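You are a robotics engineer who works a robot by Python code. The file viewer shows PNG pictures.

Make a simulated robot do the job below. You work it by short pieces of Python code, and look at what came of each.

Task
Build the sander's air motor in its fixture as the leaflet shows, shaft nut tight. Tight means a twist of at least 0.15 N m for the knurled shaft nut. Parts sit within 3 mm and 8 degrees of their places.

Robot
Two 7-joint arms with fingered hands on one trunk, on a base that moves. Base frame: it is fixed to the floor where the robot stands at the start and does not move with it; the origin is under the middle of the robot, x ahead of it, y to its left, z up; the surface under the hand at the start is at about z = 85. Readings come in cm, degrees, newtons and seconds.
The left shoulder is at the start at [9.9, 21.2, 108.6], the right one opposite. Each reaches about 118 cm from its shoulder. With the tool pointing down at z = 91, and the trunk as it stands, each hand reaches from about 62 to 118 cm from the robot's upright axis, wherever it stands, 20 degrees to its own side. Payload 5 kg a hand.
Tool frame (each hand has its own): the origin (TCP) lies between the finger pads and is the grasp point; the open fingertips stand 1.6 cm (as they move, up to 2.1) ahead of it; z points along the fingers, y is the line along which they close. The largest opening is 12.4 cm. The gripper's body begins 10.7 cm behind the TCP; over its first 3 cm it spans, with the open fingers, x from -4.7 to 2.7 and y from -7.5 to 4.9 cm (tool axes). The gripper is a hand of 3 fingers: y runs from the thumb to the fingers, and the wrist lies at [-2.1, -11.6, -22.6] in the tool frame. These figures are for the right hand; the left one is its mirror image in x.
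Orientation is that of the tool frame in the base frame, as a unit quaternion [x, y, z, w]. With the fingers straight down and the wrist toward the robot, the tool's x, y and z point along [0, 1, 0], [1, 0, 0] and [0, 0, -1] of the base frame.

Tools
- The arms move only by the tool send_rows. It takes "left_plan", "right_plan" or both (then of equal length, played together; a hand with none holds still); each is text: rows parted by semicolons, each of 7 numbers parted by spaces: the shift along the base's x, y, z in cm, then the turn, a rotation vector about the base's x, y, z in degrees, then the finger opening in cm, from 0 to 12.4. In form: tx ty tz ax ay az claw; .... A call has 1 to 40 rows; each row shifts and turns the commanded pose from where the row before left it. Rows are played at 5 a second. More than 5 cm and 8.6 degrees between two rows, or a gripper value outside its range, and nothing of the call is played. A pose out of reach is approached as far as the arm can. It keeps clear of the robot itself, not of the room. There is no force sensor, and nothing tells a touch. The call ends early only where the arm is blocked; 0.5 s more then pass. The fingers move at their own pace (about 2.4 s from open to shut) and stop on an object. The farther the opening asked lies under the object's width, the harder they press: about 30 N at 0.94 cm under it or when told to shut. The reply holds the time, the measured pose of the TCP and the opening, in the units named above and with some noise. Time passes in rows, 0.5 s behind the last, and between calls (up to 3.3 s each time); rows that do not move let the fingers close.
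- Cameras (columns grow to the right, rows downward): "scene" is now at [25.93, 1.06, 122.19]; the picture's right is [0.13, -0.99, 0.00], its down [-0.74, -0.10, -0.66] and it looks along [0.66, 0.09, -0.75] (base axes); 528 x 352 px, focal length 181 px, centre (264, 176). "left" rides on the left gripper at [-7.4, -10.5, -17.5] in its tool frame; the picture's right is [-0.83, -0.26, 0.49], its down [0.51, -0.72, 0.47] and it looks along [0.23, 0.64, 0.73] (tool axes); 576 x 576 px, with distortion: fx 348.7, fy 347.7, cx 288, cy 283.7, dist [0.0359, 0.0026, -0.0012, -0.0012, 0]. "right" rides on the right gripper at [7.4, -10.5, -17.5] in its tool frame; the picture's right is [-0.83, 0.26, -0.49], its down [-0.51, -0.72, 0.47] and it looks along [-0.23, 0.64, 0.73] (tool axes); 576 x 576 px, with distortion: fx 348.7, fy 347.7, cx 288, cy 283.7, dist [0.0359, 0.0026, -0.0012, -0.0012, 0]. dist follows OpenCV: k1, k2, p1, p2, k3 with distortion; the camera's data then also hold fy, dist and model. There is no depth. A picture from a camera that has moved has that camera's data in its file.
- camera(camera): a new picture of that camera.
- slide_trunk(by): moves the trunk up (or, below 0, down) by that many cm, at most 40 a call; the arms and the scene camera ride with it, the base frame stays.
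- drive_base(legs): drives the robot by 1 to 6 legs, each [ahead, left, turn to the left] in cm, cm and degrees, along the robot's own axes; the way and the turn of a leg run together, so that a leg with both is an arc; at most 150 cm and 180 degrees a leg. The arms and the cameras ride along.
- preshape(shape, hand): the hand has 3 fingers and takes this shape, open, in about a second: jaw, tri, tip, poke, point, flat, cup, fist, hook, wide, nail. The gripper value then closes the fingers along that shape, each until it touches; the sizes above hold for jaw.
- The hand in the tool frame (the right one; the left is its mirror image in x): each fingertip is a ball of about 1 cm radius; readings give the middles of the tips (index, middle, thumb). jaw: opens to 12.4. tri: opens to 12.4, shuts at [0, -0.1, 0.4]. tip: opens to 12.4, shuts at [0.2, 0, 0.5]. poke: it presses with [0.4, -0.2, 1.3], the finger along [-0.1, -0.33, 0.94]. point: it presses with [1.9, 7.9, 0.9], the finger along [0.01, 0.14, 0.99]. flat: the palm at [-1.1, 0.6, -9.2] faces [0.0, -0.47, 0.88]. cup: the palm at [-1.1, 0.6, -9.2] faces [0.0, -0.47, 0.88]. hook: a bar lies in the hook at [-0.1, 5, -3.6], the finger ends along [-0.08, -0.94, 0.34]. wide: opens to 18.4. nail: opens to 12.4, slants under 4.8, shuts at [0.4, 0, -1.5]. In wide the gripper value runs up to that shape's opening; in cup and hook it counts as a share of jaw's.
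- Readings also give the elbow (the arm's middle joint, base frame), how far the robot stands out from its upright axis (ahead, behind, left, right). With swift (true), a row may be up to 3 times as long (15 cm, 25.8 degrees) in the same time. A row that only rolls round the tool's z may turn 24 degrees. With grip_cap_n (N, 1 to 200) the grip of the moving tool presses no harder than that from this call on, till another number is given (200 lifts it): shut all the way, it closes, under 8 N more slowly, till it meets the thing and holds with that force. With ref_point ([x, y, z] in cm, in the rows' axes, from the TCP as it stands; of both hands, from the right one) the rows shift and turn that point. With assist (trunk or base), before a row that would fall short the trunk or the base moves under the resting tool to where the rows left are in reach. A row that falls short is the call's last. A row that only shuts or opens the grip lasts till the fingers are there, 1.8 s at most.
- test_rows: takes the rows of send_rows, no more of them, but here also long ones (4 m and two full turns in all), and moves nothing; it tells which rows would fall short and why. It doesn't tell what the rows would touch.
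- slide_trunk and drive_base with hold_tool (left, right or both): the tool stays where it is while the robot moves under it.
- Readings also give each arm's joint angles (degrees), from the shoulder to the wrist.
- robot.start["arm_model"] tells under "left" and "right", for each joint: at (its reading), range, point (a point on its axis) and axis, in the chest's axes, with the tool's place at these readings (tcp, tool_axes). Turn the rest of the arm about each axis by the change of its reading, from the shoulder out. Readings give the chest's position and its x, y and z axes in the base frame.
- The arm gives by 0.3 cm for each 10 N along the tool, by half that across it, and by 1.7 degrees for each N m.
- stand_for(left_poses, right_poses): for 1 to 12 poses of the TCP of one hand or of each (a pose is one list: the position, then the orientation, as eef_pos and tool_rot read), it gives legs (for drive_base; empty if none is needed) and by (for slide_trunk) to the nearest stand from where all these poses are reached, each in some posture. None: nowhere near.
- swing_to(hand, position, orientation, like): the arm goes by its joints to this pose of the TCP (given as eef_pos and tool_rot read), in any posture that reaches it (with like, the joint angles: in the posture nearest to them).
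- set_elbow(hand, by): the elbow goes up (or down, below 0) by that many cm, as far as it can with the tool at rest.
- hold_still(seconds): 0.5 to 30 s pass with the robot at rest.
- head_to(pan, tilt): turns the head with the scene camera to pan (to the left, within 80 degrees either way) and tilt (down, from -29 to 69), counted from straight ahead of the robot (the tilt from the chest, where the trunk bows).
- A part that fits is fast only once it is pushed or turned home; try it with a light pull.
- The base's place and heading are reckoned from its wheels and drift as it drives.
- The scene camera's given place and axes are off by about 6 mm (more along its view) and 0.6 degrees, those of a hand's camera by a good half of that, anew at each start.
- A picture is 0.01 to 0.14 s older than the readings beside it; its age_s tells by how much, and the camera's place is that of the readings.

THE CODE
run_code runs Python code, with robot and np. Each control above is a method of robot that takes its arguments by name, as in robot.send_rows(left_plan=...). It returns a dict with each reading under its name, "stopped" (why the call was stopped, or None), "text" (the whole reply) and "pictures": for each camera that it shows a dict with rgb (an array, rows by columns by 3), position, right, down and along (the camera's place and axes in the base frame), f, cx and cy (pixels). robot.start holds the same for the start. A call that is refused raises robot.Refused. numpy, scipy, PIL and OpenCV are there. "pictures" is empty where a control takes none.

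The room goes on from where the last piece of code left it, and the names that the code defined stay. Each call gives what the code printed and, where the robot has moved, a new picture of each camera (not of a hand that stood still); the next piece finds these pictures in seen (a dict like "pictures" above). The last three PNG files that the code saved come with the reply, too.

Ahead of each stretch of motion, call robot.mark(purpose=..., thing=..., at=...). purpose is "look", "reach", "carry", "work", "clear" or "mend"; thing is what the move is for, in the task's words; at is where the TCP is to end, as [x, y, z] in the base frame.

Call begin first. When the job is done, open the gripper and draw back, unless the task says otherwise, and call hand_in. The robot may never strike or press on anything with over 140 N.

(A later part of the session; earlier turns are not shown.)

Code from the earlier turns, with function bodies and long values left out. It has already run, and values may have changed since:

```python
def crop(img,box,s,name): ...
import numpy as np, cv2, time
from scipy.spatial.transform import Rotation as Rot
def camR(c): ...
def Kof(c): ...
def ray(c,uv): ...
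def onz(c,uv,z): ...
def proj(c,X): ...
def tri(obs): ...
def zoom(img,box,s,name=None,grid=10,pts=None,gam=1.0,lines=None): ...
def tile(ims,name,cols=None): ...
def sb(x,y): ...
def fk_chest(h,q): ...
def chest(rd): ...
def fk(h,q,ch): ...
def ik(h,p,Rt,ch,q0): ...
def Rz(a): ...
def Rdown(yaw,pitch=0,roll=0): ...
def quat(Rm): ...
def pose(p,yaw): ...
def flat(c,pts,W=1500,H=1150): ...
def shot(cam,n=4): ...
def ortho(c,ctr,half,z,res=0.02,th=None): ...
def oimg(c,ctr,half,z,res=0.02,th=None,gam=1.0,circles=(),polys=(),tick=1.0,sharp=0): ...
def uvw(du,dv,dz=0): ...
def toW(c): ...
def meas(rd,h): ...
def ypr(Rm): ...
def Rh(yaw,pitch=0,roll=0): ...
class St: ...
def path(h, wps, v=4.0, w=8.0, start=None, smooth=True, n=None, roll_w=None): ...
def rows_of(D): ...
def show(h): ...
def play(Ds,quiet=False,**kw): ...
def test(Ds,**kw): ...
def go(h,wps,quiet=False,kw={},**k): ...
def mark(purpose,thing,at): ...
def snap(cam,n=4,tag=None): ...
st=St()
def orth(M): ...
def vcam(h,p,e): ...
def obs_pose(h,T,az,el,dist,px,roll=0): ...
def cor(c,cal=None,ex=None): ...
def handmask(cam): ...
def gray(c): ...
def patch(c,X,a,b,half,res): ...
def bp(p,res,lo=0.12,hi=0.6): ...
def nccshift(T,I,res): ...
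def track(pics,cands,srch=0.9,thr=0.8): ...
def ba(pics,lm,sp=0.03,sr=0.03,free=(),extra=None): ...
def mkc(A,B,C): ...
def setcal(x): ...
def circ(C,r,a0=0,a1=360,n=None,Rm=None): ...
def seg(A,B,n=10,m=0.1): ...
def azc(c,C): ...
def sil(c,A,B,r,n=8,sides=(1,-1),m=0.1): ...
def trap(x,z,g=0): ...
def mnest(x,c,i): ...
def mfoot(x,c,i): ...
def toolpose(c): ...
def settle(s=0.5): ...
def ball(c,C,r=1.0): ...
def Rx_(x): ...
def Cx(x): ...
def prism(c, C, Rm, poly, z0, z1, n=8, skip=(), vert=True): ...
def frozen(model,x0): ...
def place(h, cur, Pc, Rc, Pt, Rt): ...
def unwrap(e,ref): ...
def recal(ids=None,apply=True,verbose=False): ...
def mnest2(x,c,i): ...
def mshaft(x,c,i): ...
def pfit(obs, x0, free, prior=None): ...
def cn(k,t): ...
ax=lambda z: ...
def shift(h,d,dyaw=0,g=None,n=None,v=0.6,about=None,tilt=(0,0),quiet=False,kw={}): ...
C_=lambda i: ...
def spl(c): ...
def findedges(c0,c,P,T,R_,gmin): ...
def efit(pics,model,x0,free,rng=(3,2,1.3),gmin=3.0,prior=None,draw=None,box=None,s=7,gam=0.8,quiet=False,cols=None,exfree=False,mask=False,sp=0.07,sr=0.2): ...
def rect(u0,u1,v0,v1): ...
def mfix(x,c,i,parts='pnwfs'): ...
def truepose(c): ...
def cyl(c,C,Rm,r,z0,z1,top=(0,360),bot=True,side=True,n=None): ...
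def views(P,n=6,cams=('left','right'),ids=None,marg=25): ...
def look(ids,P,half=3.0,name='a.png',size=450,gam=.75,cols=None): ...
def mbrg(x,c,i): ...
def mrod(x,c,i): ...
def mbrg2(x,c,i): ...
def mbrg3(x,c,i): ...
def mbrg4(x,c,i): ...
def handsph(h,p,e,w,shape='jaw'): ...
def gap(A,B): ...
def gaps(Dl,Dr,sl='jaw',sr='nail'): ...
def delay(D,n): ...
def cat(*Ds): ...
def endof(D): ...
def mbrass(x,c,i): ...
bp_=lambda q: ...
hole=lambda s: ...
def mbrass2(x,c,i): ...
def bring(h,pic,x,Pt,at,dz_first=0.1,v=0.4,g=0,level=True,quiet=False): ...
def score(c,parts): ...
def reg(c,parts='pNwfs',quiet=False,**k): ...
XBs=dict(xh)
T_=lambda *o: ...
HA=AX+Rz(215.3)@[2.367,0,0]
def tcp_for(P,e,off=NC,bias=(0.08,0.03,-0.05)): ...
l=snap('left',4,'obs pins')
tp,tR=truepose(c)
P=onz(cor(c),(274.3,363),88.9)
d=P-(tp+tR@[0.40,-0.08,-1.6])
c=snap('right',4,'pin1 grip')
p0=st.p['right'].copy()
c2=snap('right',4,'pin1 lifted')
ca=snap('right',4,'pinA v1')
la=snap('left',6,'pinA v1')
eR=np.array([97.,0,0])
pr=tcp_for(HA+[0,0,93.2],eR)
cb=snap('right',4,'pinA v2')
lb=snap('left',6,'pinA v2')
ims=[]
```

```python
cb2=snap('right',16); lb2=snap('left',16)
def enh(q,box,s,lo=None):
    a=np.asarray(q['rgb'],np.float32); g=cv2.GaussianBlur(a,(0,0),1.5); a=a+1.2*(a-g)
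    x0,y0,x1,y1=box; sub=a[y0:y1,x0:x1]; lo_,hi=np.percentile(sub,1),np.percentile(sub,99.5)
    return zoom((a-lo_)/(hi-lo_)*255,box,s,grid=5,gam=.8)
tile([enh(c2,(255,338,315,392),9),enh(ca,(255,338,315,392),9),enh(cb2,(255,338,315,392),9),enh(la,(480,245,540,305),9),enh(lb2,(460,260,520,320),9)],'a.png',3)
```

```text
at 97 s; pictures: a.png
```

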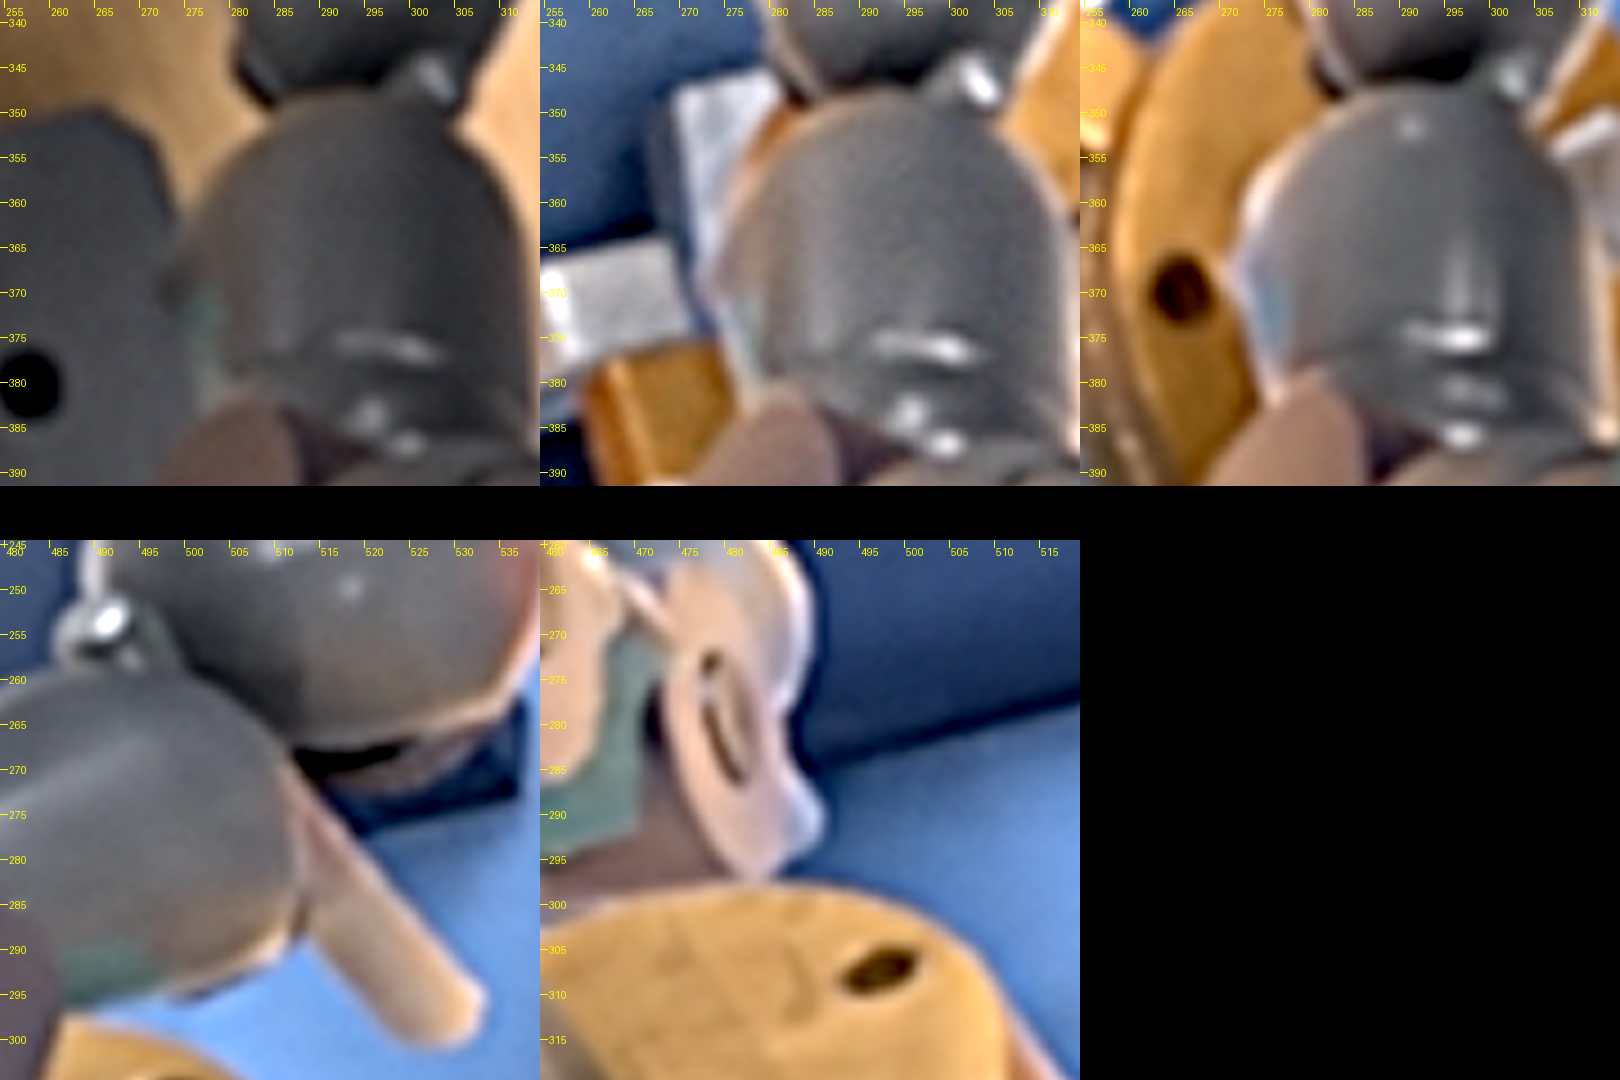

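```python
reg(cb2,'pwfst');reg(lb2,'pwfs')
TPa=truepose(ca);TPb=truepose(cb2)
def pinax(x,TP):
    A=TP[0]+TP[1]@np.array([x['x0'],x['y0'],x['z0']]);B=TP[0]+TP[1]@np.array([x['x1'],x['y1'],x['z1']]);return A,B
def frameof(A,B):
    z=(A-B)/np.linalg.norm(A-B);x=np.array([1.,0,0])-z[0]*z;x/=np.linalg.norm(x);return np.stack([x,np.cross(z,x),z],1)
obs=[(la,lambda x:pinax(x,TPa)[0],(490.3,254)),(la,lambda x:pinax(x,TPa)[1],(528.7,297.3)),(ca,lambda x:pinax(x,TPa)[0],(303,346.7)),(ca,lambda x:pinax(x,TPa)[1],(275.3,368)),(lb2,lambda x:pinax(x,TPb)[1],(486.5,292.5)),(cb2,lambda x:pinax(x,TPb)[1],(273.6,367.5))]
x0=dict(x0=.4,y0=0,z0=-2.1,x1=.4,y1=-.3,z1=1.3,r=.22)
y=pfit(obs,x0,['x0','y0','z0','x1','y1','z1'])
def mpin(x,c,i):
    A,B=pinax(x,[TPa,TPb][i]);Rm=frameof(A,B);a=azc(c,B);z=Rm[:,2]
    if i==0: return sil(c,B+z*.1,B+z*1.0,x['r'],8)+sil(c,B+z*1.0,B+z*1.6,x['r'],4,sides=(1,))+[circ(B+z*.04,x['r']-.03,a-70,a+70,8,Rm),circ(A-z*.04,x['r']-.03,a+130,a+270,6,Rm)]
    return sil(c,B+z*.1,B+z*.45,x['r'],4,sides=(1,))+[circ(B+z*.04,x['r']-.03,a+15,a+80,5,Rm)]
xp=efit([la,lb2],mpin,y,['x0','y0','z0','x1','y1','z1','r'],rng=(1.5,1),prior={k:.05 for k in ['x0','y0','z0','x1','y1','z1']},draw='a.png',s=7,box=35)
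print('len',np.linalg.norm(np.subtract(*pinax(xp,TPb))),pinax(xp,TPb))
def mplate(x,c,i):
    C=Cx(x);Rm=Rx_(x);a=azc(c,C)-x['a'];E=[]
    if c['cam']=='left':
        E+=[circ(C,x['r'],a-150,a-10,Rm=Rm),circ(C,x['r'],a+100,a+150,Rm=Rm),circ(C+[0,0,-x['h']],x['r'],a-75,a+30,Rm=Rm)]+[circ(C+Rm@Rz(s*35)@[x['rp'],0,0],x['rh'],n=14,Rm=Rm) for s in (-1,1)]
    else: E+=[circ(C,x['r'],-20,60,Rm=Rm),circ(C+Rm@Rz(35)@[x['rp'],0,0],x['rh'],n=14,Rm=Rm)]
    return E
XP=efit([la,lb2,cb2],mplate,XBs,['u','v','z','a','ru','rv','rh'],rng=(2,1.2),draw='b.png',s=7,gmin=2)
print([Cx(XP)+Rx_(XP)@Rz(s*35)@[XP['rp'],0,0] for s in (1,-1)])
```

```text
reg 59 right score 91 true-cmd [0.08 0.   0.  ] [-0.03  0.3  -0.27]
reg 60 left score 72 true-cmd [ 0.13  0.08 -0.23] [0.09 0.13 0.02]
pfit x0=0.293 y0=0.070 z0=-2.201 x1=0.372 y1=-0.243 z1=1.069 res [ 0.6  0.2 -1.2  0.6  0.8 -0.3 -1.   0.3  0.8 -1.   0.7  0.7]
x0=0.323(0.05) y0=0.035(0.03) z0=-2.203(0.03) x1=0.346(0.02) y1=-0.308(0.01) z1=1.165(0.02) r=0.249(0.00) | n [(33, 34), (9, 9)] med 0.1 
len 3.385676287137076 (array([59.16, -9.22, 93.9 ]), array([59.2 , -9.58, 90.54]))
u=61.035(0.01) v=-7.920(0.01) z=89.444(0.01) a=180.072(0.22) ru=-0.537(0.12) rv=-0.240(0.09) rh=0.241(0.01) | n [(138, 150), (146, 150), (45, 47)] med 0.27 
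[array([59.1 , -9.28, 89.45]), array([59.09, -6.57, 89.42])]
at 97 s; pictures: a.png, b.png
```

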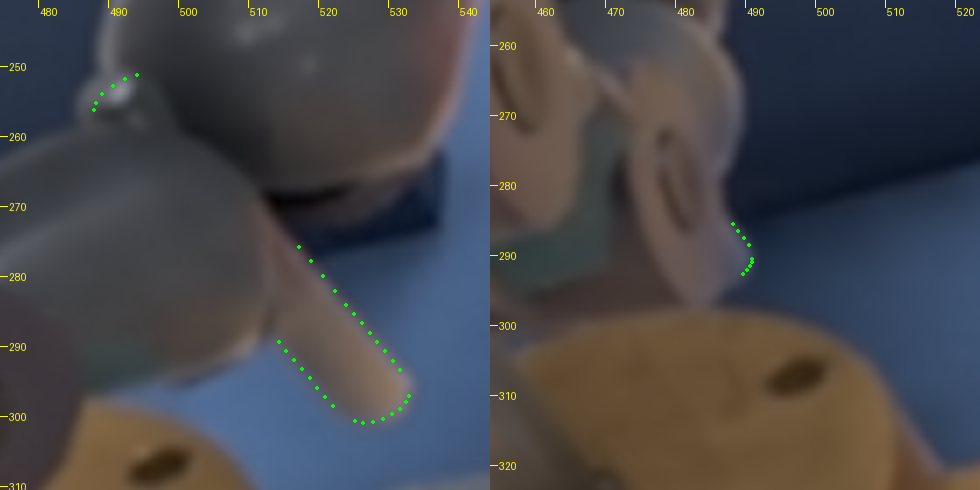

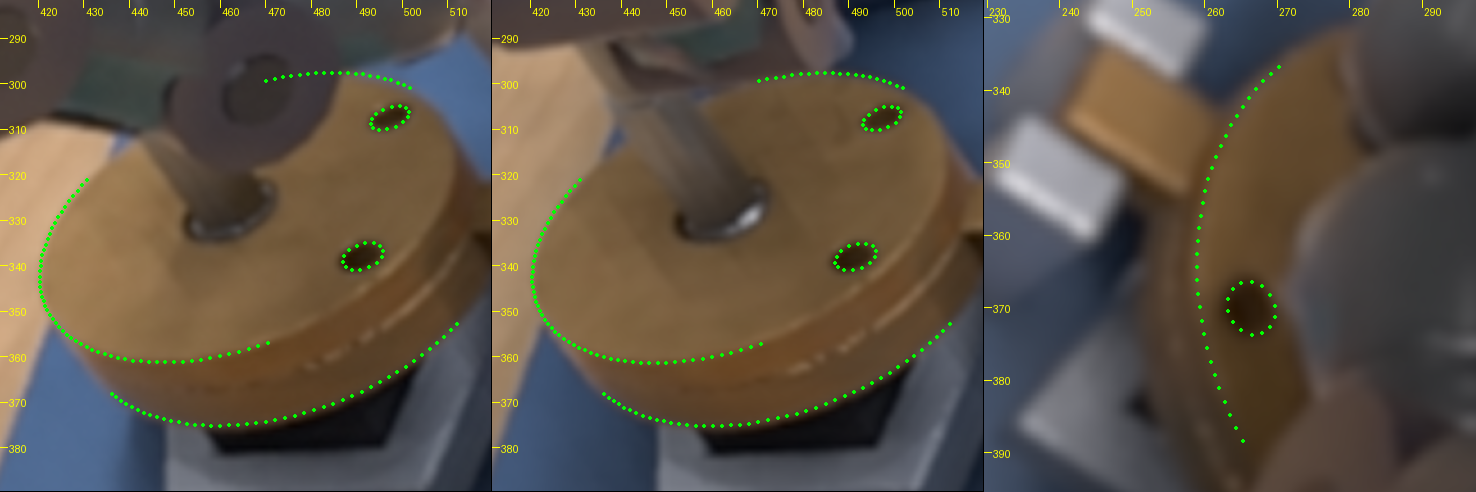

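```python
HA,HB=[Cx(XP)+Rx_(XP)@Rz(s*35)@[XP['rp'],0,0] for s in (1,-1)]
def upright(A,B):
    z=(A-B)/np.linalg.norm(A-B); return Rot.align_vectors([z],[[0,0,1]])[0].as_matrix()
A,B=pinax(xp,TPb)
pc,e=place('right',TPb,B,upright(A,B),HA+[0,0,.3],np.eye(3)); print(pc,e)
go('right',[(pc,e,0)],n=4); settle()
cc=snap('right',8,'pinA v3'); lc=snap('left',8,'pinA v3'); reg(cc,'pwfst');reg(lc,'pwfs')
TPc=truepose(cc); A,B=pinax(xp,TPc); print(A,B)
def pinlines(q,A,B,r=.25):
    c=cor(q);Rm=frameof(A,B);st.vk=None
    return [proj(c,circ(B,r,n=30,Rm=Rm)[0])]+[proj(c,s[0]) for s in sil(c,A,B,r,2,m=0)]
def around(q,P,hw,s,**k):
    uv=proj(cor(q),P)[0];return zoom(q,(uv[0]-hw,uv[1]-hw,uv[0]+hw,uv[1]+hw),s,grid=5,**k)
tile([around(lc,HA+[0,0,.5],25,12,gam=.7),around(cc,HA+[0,0,.5],25,12,gam=.6),around(lc,HA+[0,0,.5],25,12,gam=.7,lines=pinlines(lc,A,B)),around(cc,HA+[0,0,.5],25,12,gam=.6,lines=pinlines(cc,A,B))],'a.png',2)
```

```text
[59.33 -9.05 90.94] [97.01 -6.13 -0.12]
t 98.8 chest [-5.66, -15.4, 109.37]
right cmd [59.33 -9.05 90.94] [97.01 -6.13 -0.12] g0.00 | dp [-0.01  0.15  0.08] dr [0.1  0.05 0.1 ] w 0.07 q [119.4, 30.1, -74.2, 84.3, 113.1, -70.5, -46.9] tips [[0.79, 0.85, -1.53], [-1.33, -0.27, -7.02], [0.44, -1.15, -1.65]]
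reg 61 right score 87 true-cmd [ 0.02 -0.03  0.15] [ 0.03 -0.05 -0.42]
reg 62 left score 78 true-cmd [ 0.11  0.09 -0.21] [0.16 0.12 0.01]
[59.03 -9.32 93.28] [59.04 -9.3  89.9 ]
at 99 s; pictures: scene, right, a.png
```

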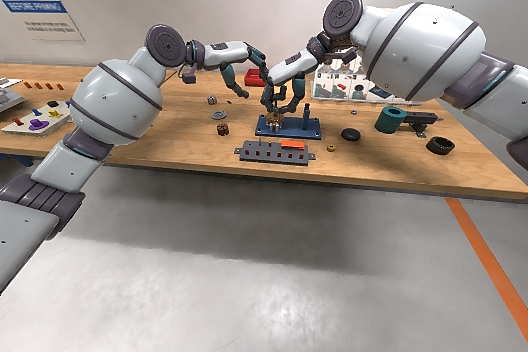

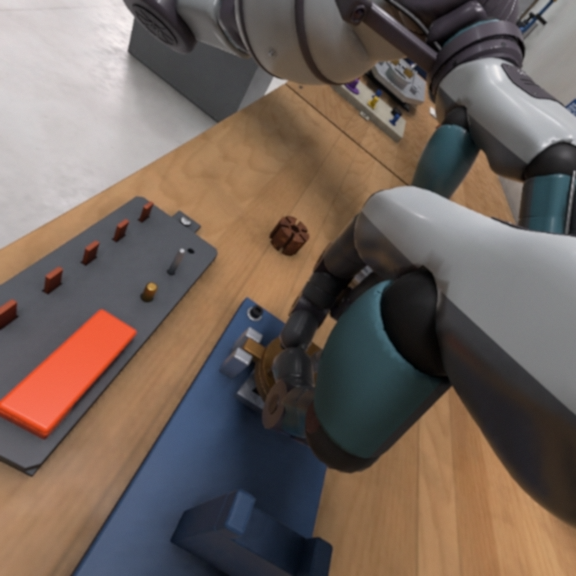

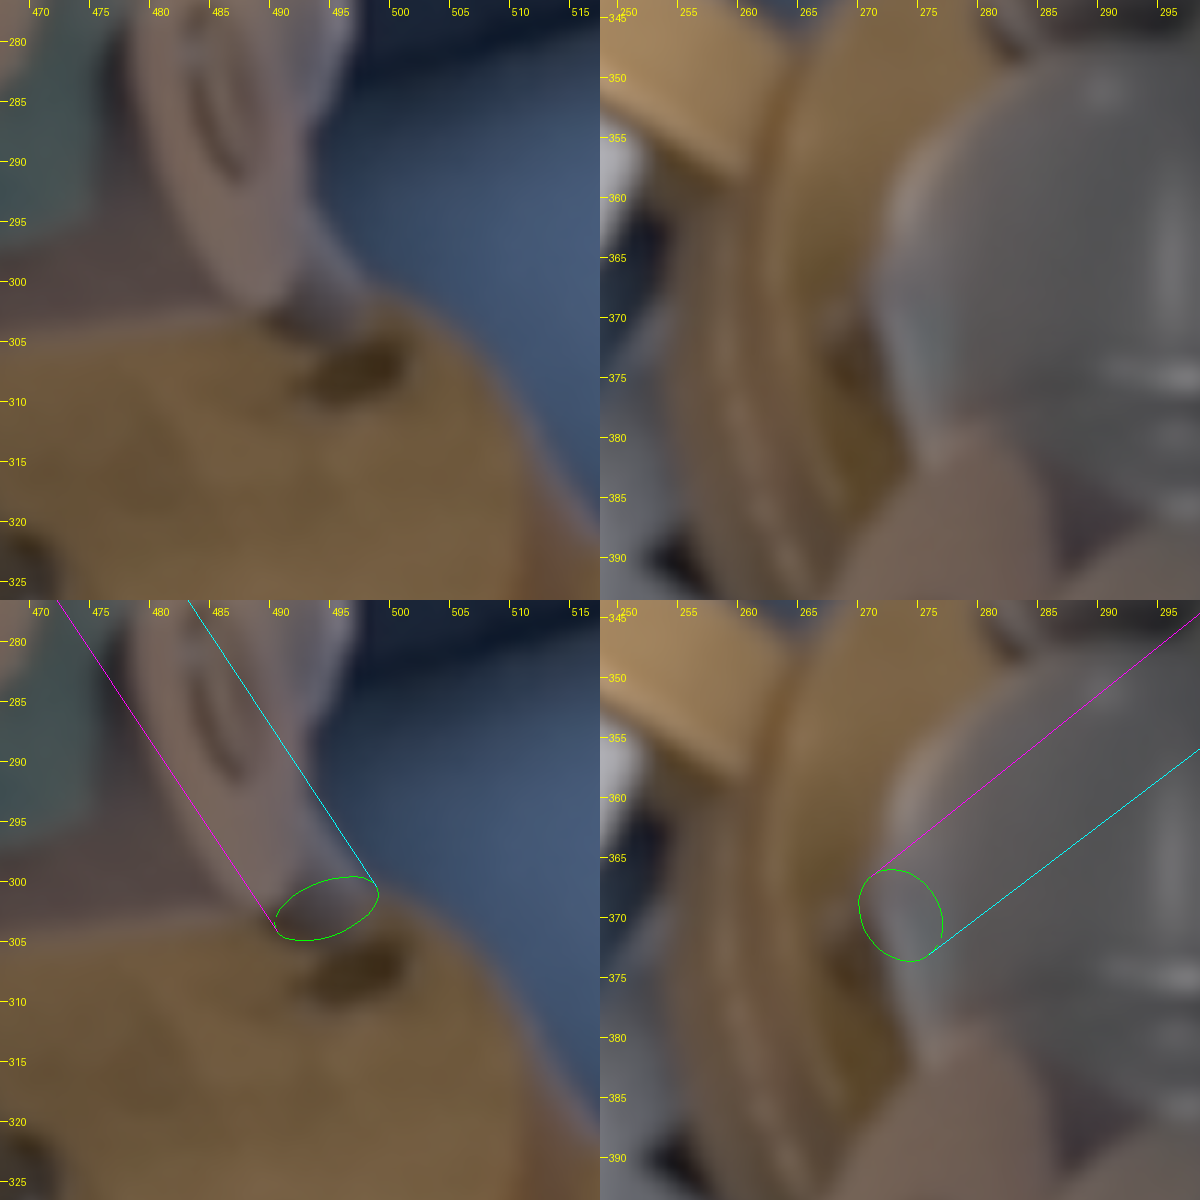

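```python
p0=st.p['right'].copy()
go('right',[(p0+[0.03,0,-.25],None,0),(p0+[0.03,0,-1.15],None,0)],v=0.17,smooth=False)
cd=snap('right',6,'pinA in'); ld=snap('left',6,'pinA in'); reg(cd,'pwfst');reg(ld,'pwfs')
A,B=pinax(xp,truepose(cd)); print(A,B)
tile([around(ld,HA+[0,0,.8],30,10,gam=.7),around(cd,HA+[0,0,.8],30,10,gam=.6)],'a.png',2)
```

```text
t 101.0 chest [-5.82, -15.34, 109.16]
right cmd [59.36 -9.05 89.79] [97.01 -6.13 -0.12] g0.00 | dp [-0.09  0.25  1.13] dr [ 0.47 -0.81  0.19] w 0.07 q [119.8, 30.4, -75.0, 84.6, 113.5, -69.3, -47.5] tips [[0.79, 0.85, -1.53], [-1.31, -0.13, -7.24], [0.44, -1.15, -1.65]]
reg 63 right score 88 true-cmd [-0.07  0.2   1.08] [ 0.28 -0.29 -1.15]
reg 64 left score 76 true-cmd [-0.05  0.12 -0.1 ] [0.07 0.08 0.14]
[58.95 -9.11 93.05] [58.99 -9.06 89.66]
at 101 s; pictures: scene, a.png
```

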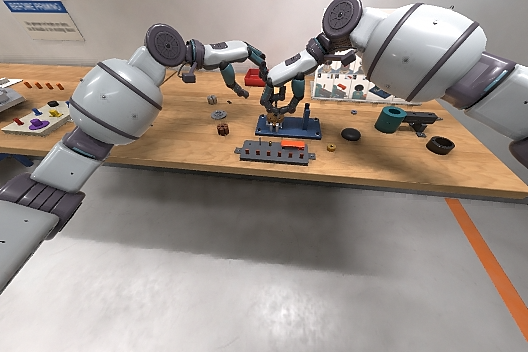

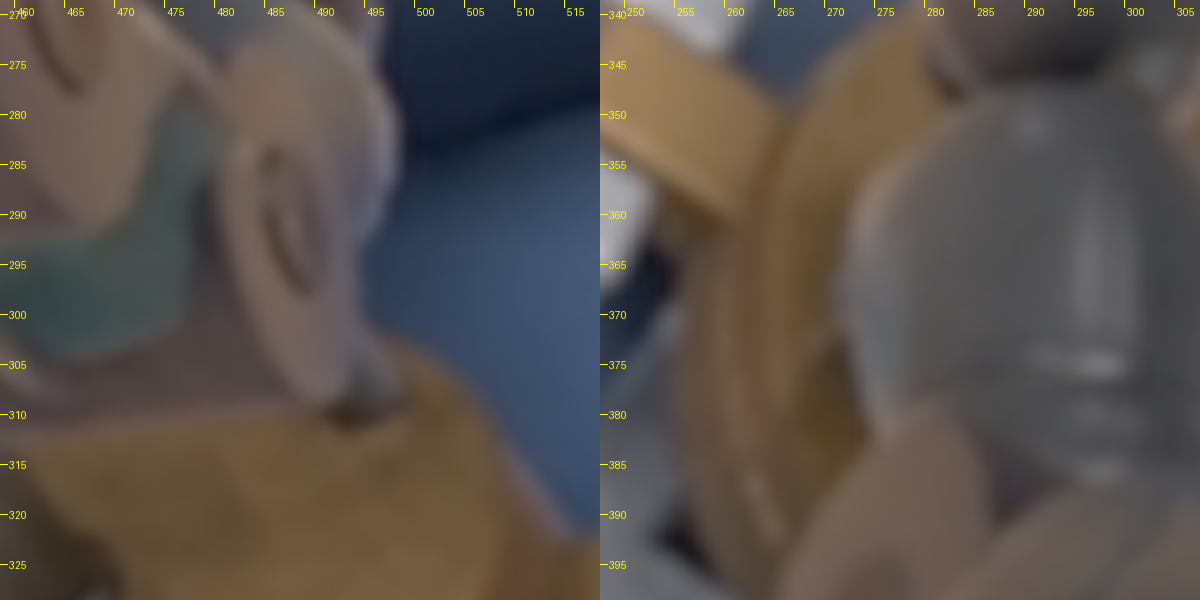

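```python
mark('mend','dowel pin',st.p['right']+[0,0,1.5])
w=snap('left',4); 
go('right',[(st.p['right']+[0,0,1.5],None,0)],n=3); settle(); show('right')
ce=snap('right',6,'pinA back'); le=snap('left',6,'pinA back'); reg(ce,'pwfst');reg(le,'pwfs')
s=snap('scene',8)
tile([zoom(ld,(330,150,540,360),3.5,grid=20,gam=.7),zoom(le,(330,150,540,360),3.5,grid=20,gam=.7)],'a.png')
zoom(s,(245,70,315,135),12,'b.png',gam=.7)
```

```text
t 102.0 chest [-5.62, -15.46, 109.19]
right cmd [59.36 -9.05 91.29] [97.01 -6.13 -0.12] g0.00 | dp [0.   0.03 0.07] dr [-0.03 -0.05 -0.02] w 0.07 q [120.1, 30.2, -74.7, 84.2, 113.7, -70.5, -46.9] tips [[0.79, 0.85, -1.53], [-1.33, -0.28, -7.05], [0.34, -1.1, -1.67]]
right cmd [59.36 -9.05 91.29] [97.01 -6.13 -0.12] g0.00 | dp [-0.    0.07  0.08] dr [ 0.1   0.06 -0.01] w 0.07 q [120.1, 30.2, -74.6, 84.2, 113.7, -70.5, -46.8] tips [[0.79, 0.85, -1.53], [-1.33, -0.28, -7.05], [0.34, -1.1, -1.67]]
reg 66 right score 82 true-cmd [ 0.02 -0.06  0.1 ] [-0.02  0.01 -0.24]
reg 67 left score 73 true-cmd [ 0.12  0.09 -0.21] [0.17 0.1  0.02]
at 103 s; pictures: scene, right, a.png, b.png
```

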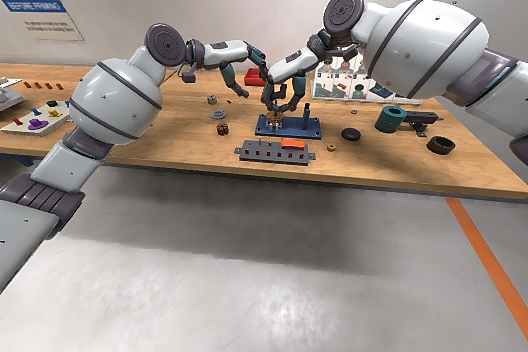

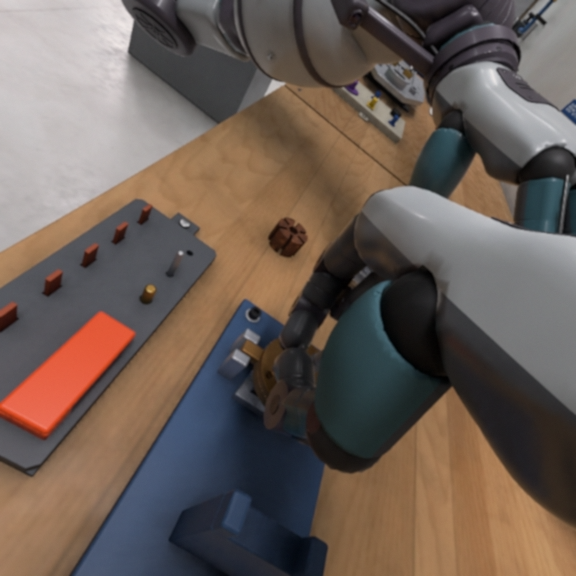

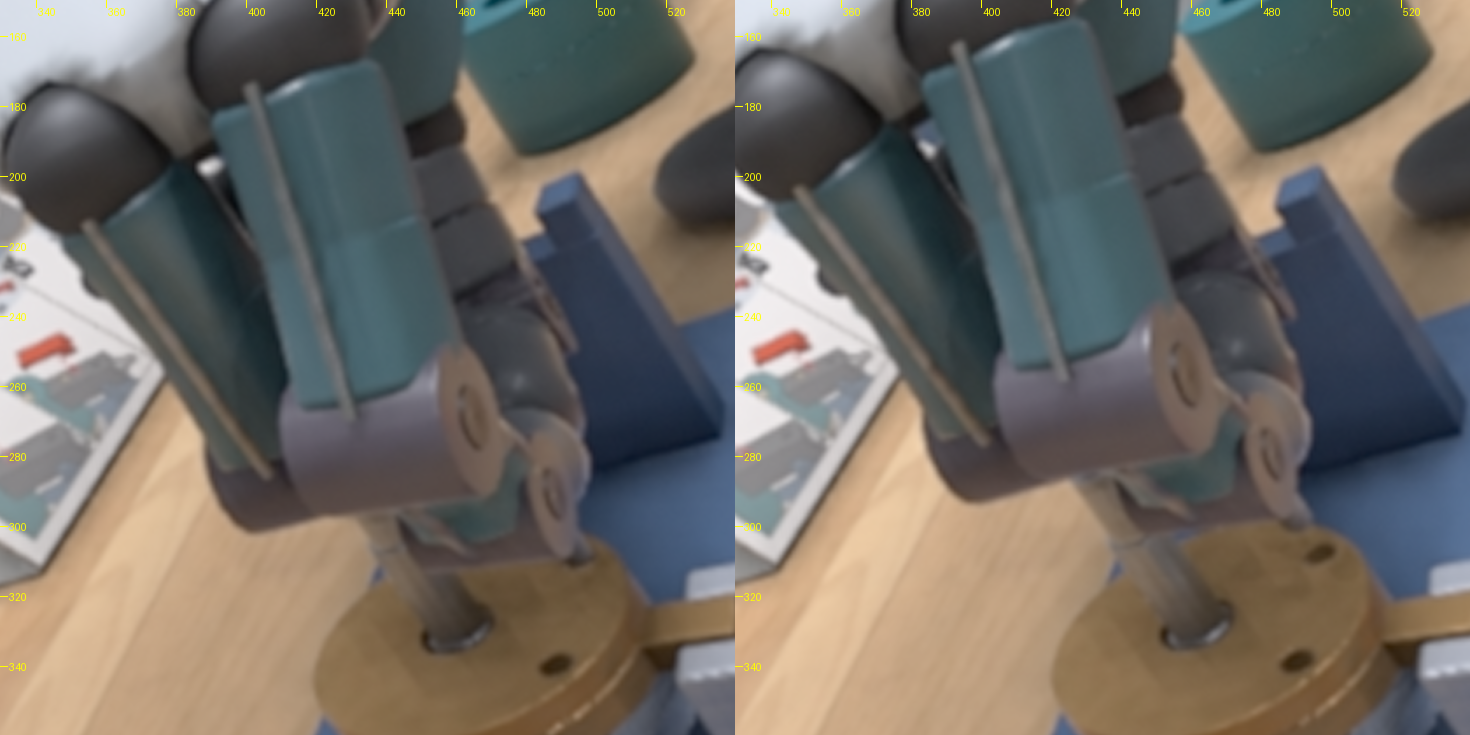

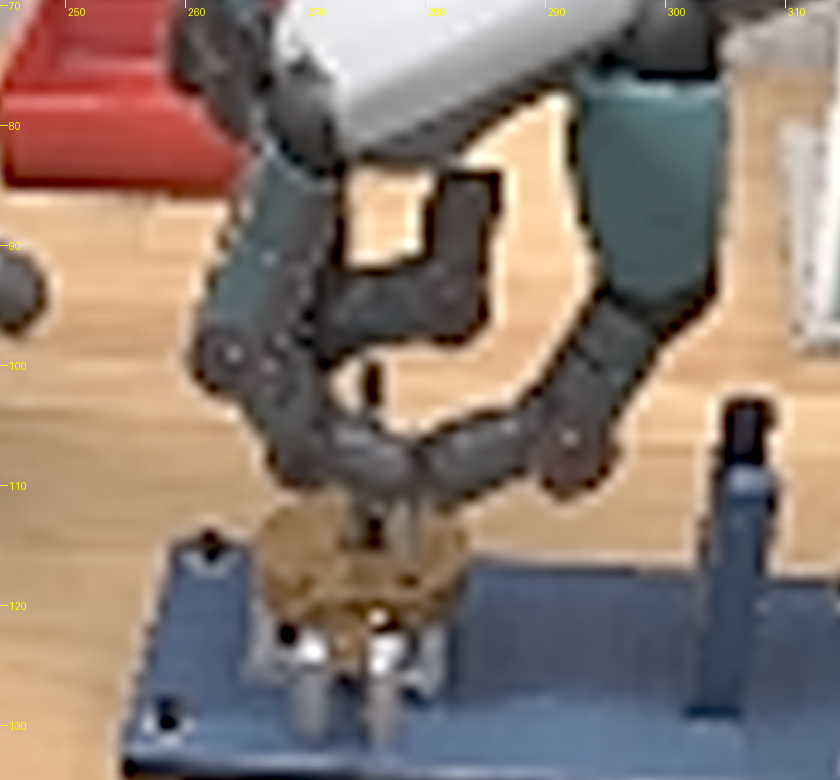

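```python
TPe=truepose(ce); A,B=pinax(xp,TPe); print(A,B)
def pose_pin(dy,z): 
    pc,e=place('right',TPe,B,upright(A,B),HA+[0,0,z],Rz(dy)); return pc,e,0
Dr=path('right',[pose_pin(0,3.6),pose_pin(-30,4.2),pose_pin(-60,4.2),pose_pin(-90,4.2),pose_pin(-127,3.9),pose_pin(-127,0.5)],v=1.3,w=7.5)
print(gaps(path('left',[(None,None,None)]),Dr)); print(test({'right':Dr}))
```

```text
[59.08 -9.35 93.58] [59.07 -9.34 90.19]
[4.9, 4.8, 4.8, 4.6, 4.4, 4.2, 4.0, 3.8, 3.8, 3.9, 4.1, 4.3, 4.2, 4.1, 4.1, 4.3, 4.5, 4.7, 5.1, 5.3, 4.6, 4.0, 3.2, 2.7, 2.5]
every row is in reach
right fingertips at the last pose, as now bent (base frame): [[59.6, 11.8, 92.6], [57.6, 10.1, 98.1], [57.6, 11.7, 92.6]]
at 103 s; pictures: scene
```

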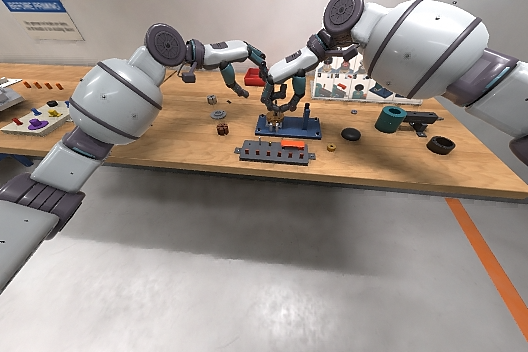

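```python
play({'right':Dr}); settle(); show('right')
cc=snap('right',8,'pinA v4'); lc=snap('left',8,'pinA v4'); reg(cc,'pwfst');reg(lc,'pwfs')
TPc=truepose(cc); A,B=pinax(xp,TPc); print(A,B)
tile([around(lc,HA+[0,0,1],35,9,gam=.7),around(cc,HA+[0,0,1],35,9,gam=.6),around(lc,HA+[0,0,1],35,9,gam=.7,lines=pinlines(lc,A,B)),around(cc,HA+[0,0,1],35,9,gam=.6,lines=pinlines(cc,A,B))],'a.png',2)
```

```text
t 108.0 chest [-5.84, -15.31, 110.27]
right cmd [59.07 -9.61 91.04] [-29.99  -5.84  -0.16] g0.00 | dp [0.05 0.02 0.11] dr [-0.04  0.07  0.  ] w 0.07 q [133.7, 21.1, -95.2, 103.7, 56.4, -101.8, 108.9] tips [[0.63, 0.92, -1.5], [-1.25, -0.47, -6.64], [0.38, -1.19, -1.62]]
right cmd [59.07 -9.61 91.04] [-29.99  -5.84  -0.16] g0.00 | dp [0.06 0.03 0.09] dr [-0.04  0.07  0.  ] w 0.07 q [133.7, 21.1, -95.2, 103.6, 56.4, -101.8, 108.9] tips [[0.63, 0.92, -1.5], [-1.25, -0.47, -6.64], [0.38, -1.19, -1.62]]
reg 69 right score 64 true-cmd [-0.01 -0.02  0.11] [-0.02 -0.09 -0.09]
reg 70 left score 60 true-cmd [ 0.12  0.07 -0.23] [0.12 0.1  0.03]
[59.06 -9.24 93.35] [59.07 -9.24 89.96]
at 108 s; pictures: scene, right, a.png
```

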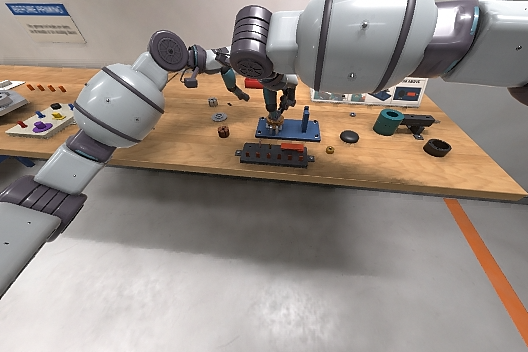

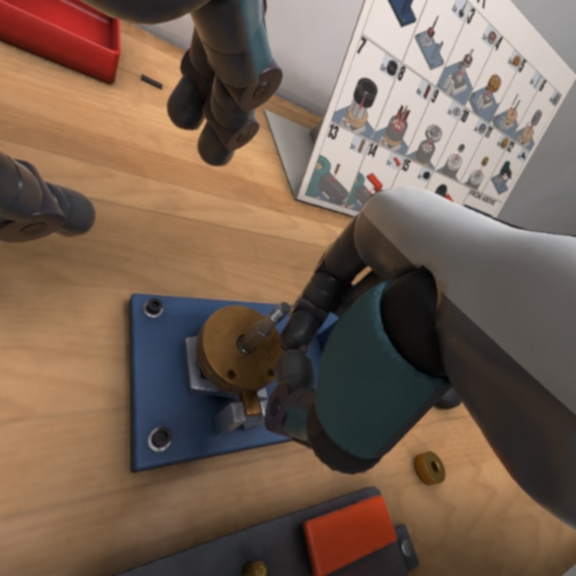

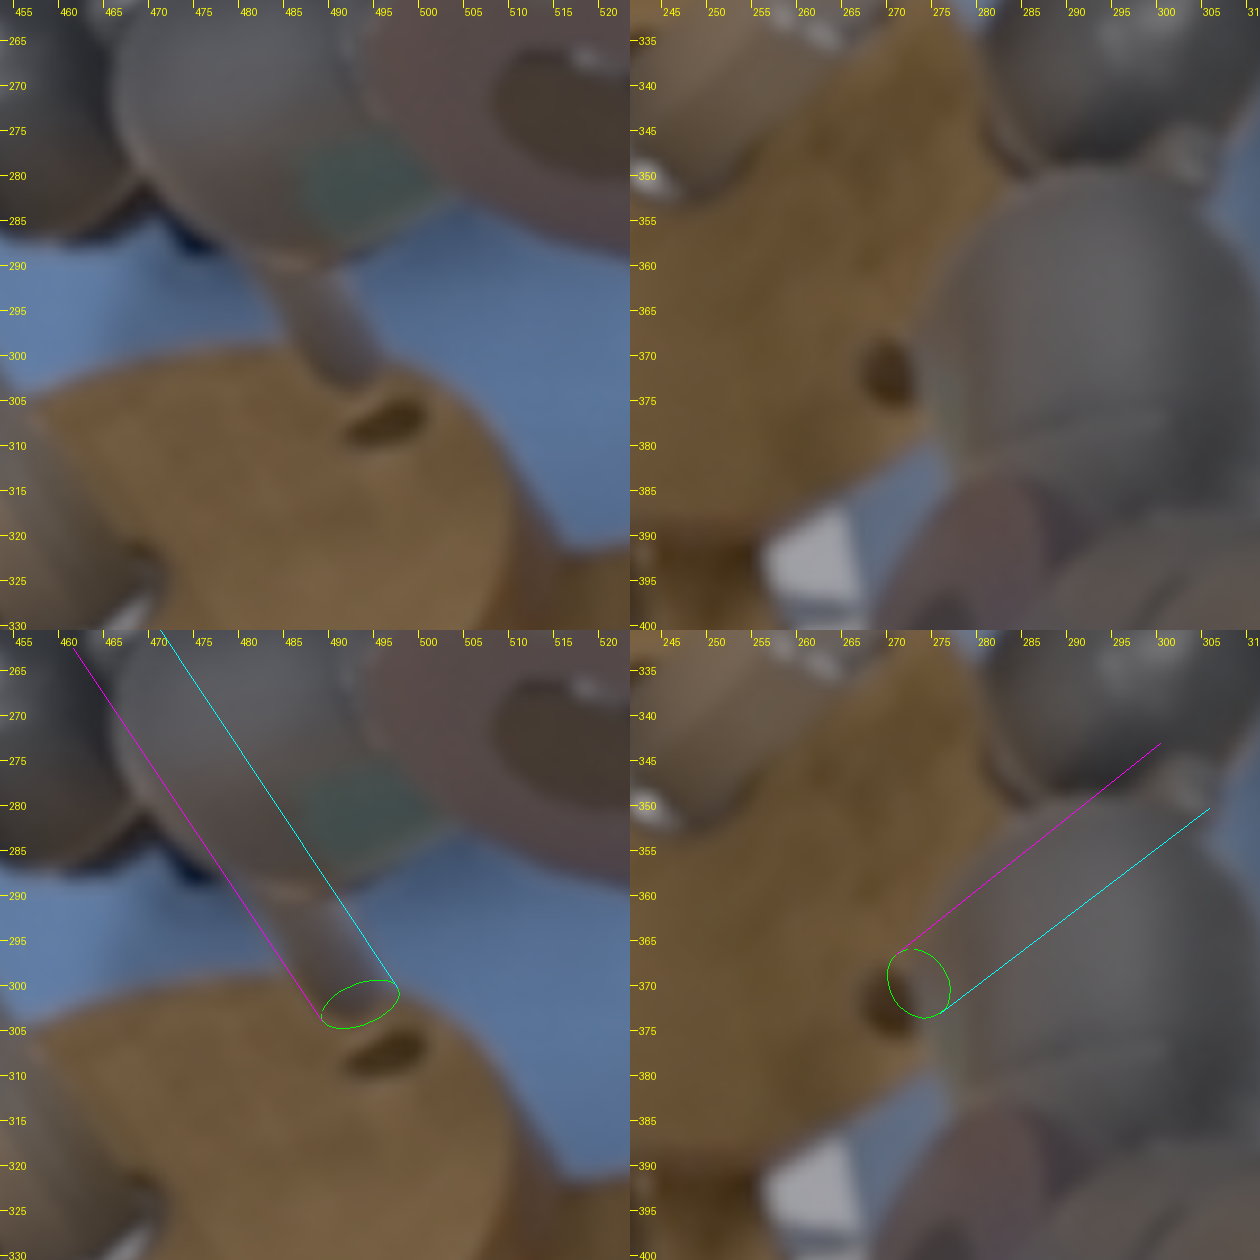

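```python
mark('carry','dowel pin',HA+[0,0,.4])
p0=st.p['right'].copy()
go('right',[(p0+[-0.01,-.02,-.3],None,0),(p0+[-0.01,-.02,-1.0],None,0)],v=0.17,smooth=False)
cd=snap('right',6,'pinA in'); ld=snap('left',6,'pinA in'); reg(cd,'pwfst');reg(ld,'pwfs')
A,B=pinax(xp,truepose(cd)); print(A,B)
tile([around(ld,HA+[0,0,.8],30,10,gam=.7),around(cd,HA+[0,0,.8],30,10,gam=.6)],'a.png',2)
```

```text
t 110.8 chest [-5.84, -15.3, 110.27]
right cmd [59.06 -9.63 90.04] [-29.99  -5.84  -0.16] g0.00 | dp [-0.03  0.03 -0.08] dr [-0.04  0.07  0.  ] w 0.02 q [132.9, 21.1, -95.5, 103.7, 55.6, -101.5, 109.3] tips [[0.62, 0.88, -1.3], [-1.34, -0.39, -6.47], [0.28, -1.1, -1.72]]
reg 71 right score 56 true-cmd [0.01 0.   0.02] [-0.04 -0.11  0.1 ]
reg 72 left score 55 true-cmd [ 0.11  0.1  -0.23] [ 0.18 -0.03 -0.12]
[59.06 -9.24 92.26] [59.08 -9.23 88.87]
at 111 s; pictures: scene, right, a.png
```

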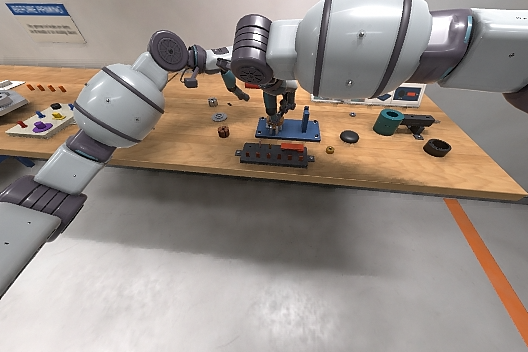

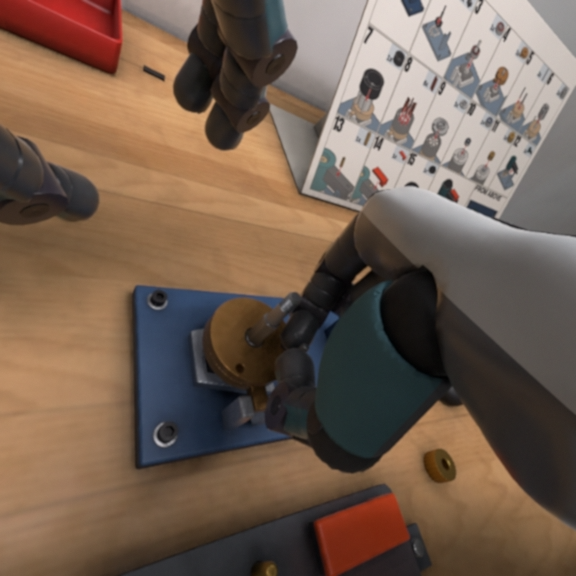

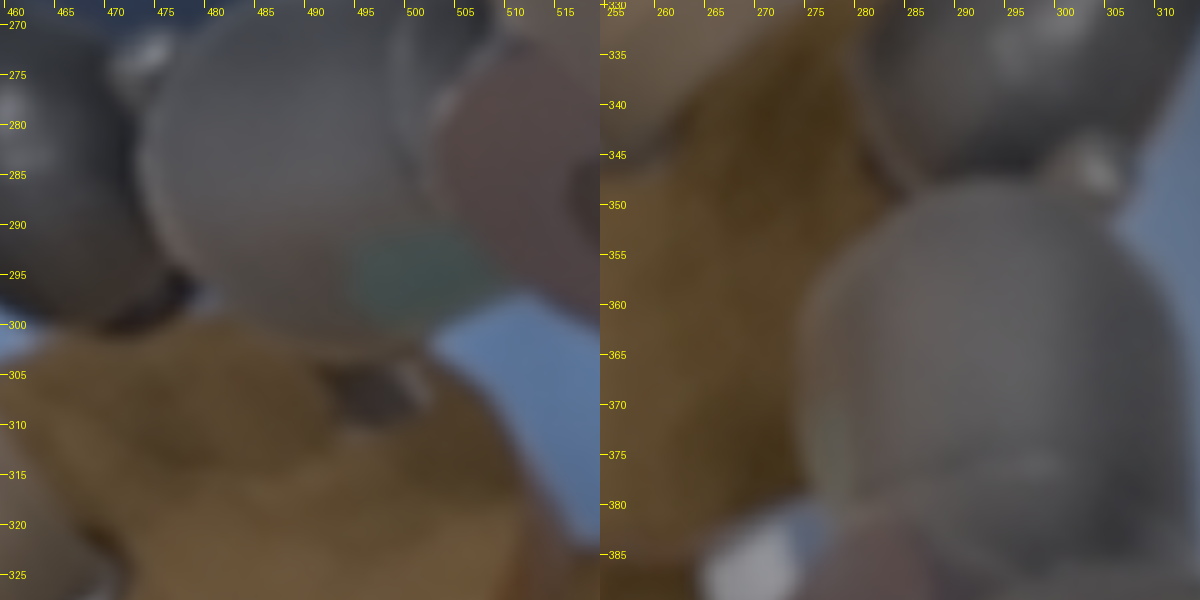

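```python
go('right',[(st.p['right']+[0,0,-.4],None,0)],n=2)
cd=snap('right',6,'pinA in2'); ld=snap('left',6,'pinA in2'); reg(cd,'pwfst');reg(ld,'pwfs')
A,B=pinax(xp,truepose(cd)); print(A,B)
tile([around(ld,HA+[0,0,1.2],30,10,gam=.7),around(cd,HA+[0,0,1.2],30,10,gam=.6)],'a.png',2)
```

```text
t 111.7 chest [-5.84, -15.31, 110.27]
right cmd [59.06 -9.63 89.64] [-29.99  -5.84  -0.16] g0.00 | dp [-0.07 -0.09  0.07] dr [-0.04  0.07  0.  ] w 0.01 q [132.5, 21.1, -95.6, 103.8, 55.3, -101.5, 109.5] tips [[0.62, 0.88, -1.3], [-1.33, -0.47, -6.57], [0.28, -1.1, -1.72]]
reg 73 right score 53 true-cmd [-0.03 -0.01 -0.03] [-0.05 -0.19  0.13]
reg 74 left score 50 true-cmd [ 0.11  0.1  -0.22] [ 0.13  0.01 -0.07]
[59.02 -9.25 91.81] [59.04 -9.24 88.43]
at 112 s; pictures: scene, right, a.png
```

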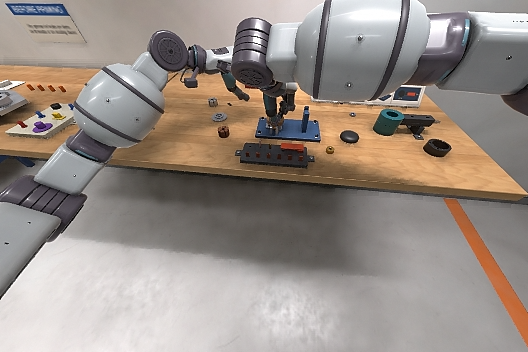

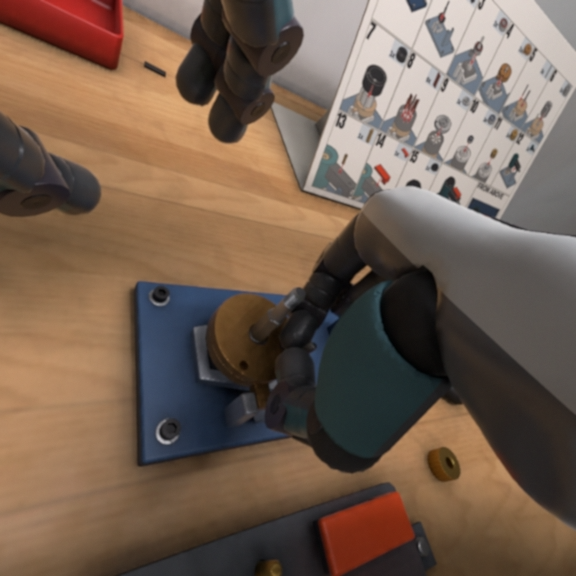

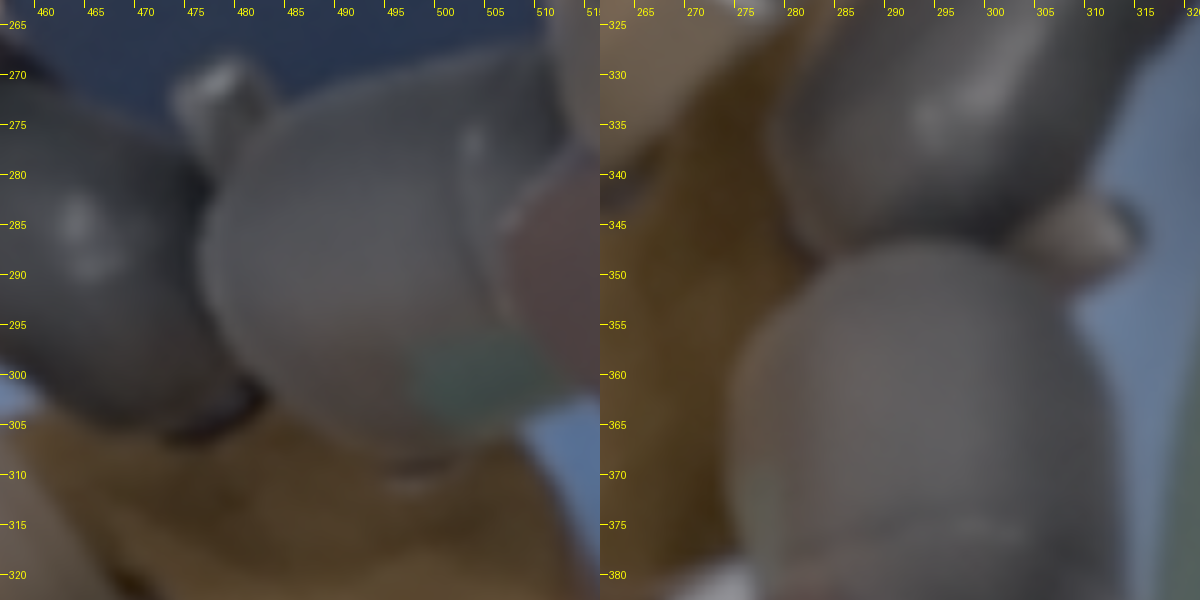

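```python
print(onz(cor(ld),(478,271),92.3), proj(cor(ld),[HA+[0,0,z] for z in (2.4,2.6,2.8,3.0,3.2,3.4)]))
print(proj(cor(cd),[HA+[0,0,z] for z in (2.4,2.6,2.8,3.0,3.2,3.4)]))
print(tri([(cor(ld),(478,271)),(cor(cd),(313,345.7))]))
print(tri([(C_(72),(473.7,273)),(C_(71),(304.5,346))]))
```

```text
[58.89 -9.45 92.3 ] [[477.8  279.24]
 [476.15 276.77]
 [474.49 274.29]
 [472.83 271.81]
 [471.17 269.31]
 [469.5  266.8 ]]
[[303.61 345.07]
 [305.56 343.51]
 [307.52 341.93]
 [309.52 340.33]
 [311.54 338.71]
 [313.59 337.06]]
(array([58.92, -9.61, 92.21]), [0.04, 0.04])
(array([59.06, -9.24, 92.38]), [0.02, 0.02])
at 112 s; pictures: none, as the robot has not moved
```

```python
go('right',[(st.p['right']+[0.10,0.17,0.05],None,0)],n=2,quiet=True)
mark('clear','dowel pin',st.p['right']+[0,0,4])
go('right',[(None,None,1.6)],n=1,quiet=True)
go('right',[(st.p['right']+[-.1,-.15,1.0],None,1.8),(st.p['right']+[-.2,-.3,4.3],None,2.0)],v=1.2)
cd=snap('right',6,'pinA free'); ld=snap('left',6,'pinA free'); reg(cd,'pwfst');reg(ld,'pwfs')
tile([around(q,HA+[0,0,1.4],35,9,gam=.7,lines=pinlines(q,HA+[0,0,2.85],HA)) for q in (ld,cd)],'a.png',2)
```

```text
t 115.6 chest [-5.79, -15.38, 110.17]
right cmd [58.96 -9.76 93.99] [-29.99  -5.84  -0.16] g2.00 | dp [-0.01  0.09 -0.04] dr [-0.04  0.07  0.  ] w 1.79 q [135.3, 21.3, -93.4, 103.6, 58.0, -103.2, 107.5] tips [[0.49, 2.06, -1.39], [-1.24, -0.37, -5.72], [0.22, -1.93, -1.72]]
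reg 75 right score 67 true-cmd [ 0.01 -0.   -0.04] [ 0.06 -0.02 -0.11]
reg 76 left score 80 true-cmd [ 0.11  0.09 -0.22] [0.14 0.07 0.07]
at 116 s; pictures: scene, right, a.png
```

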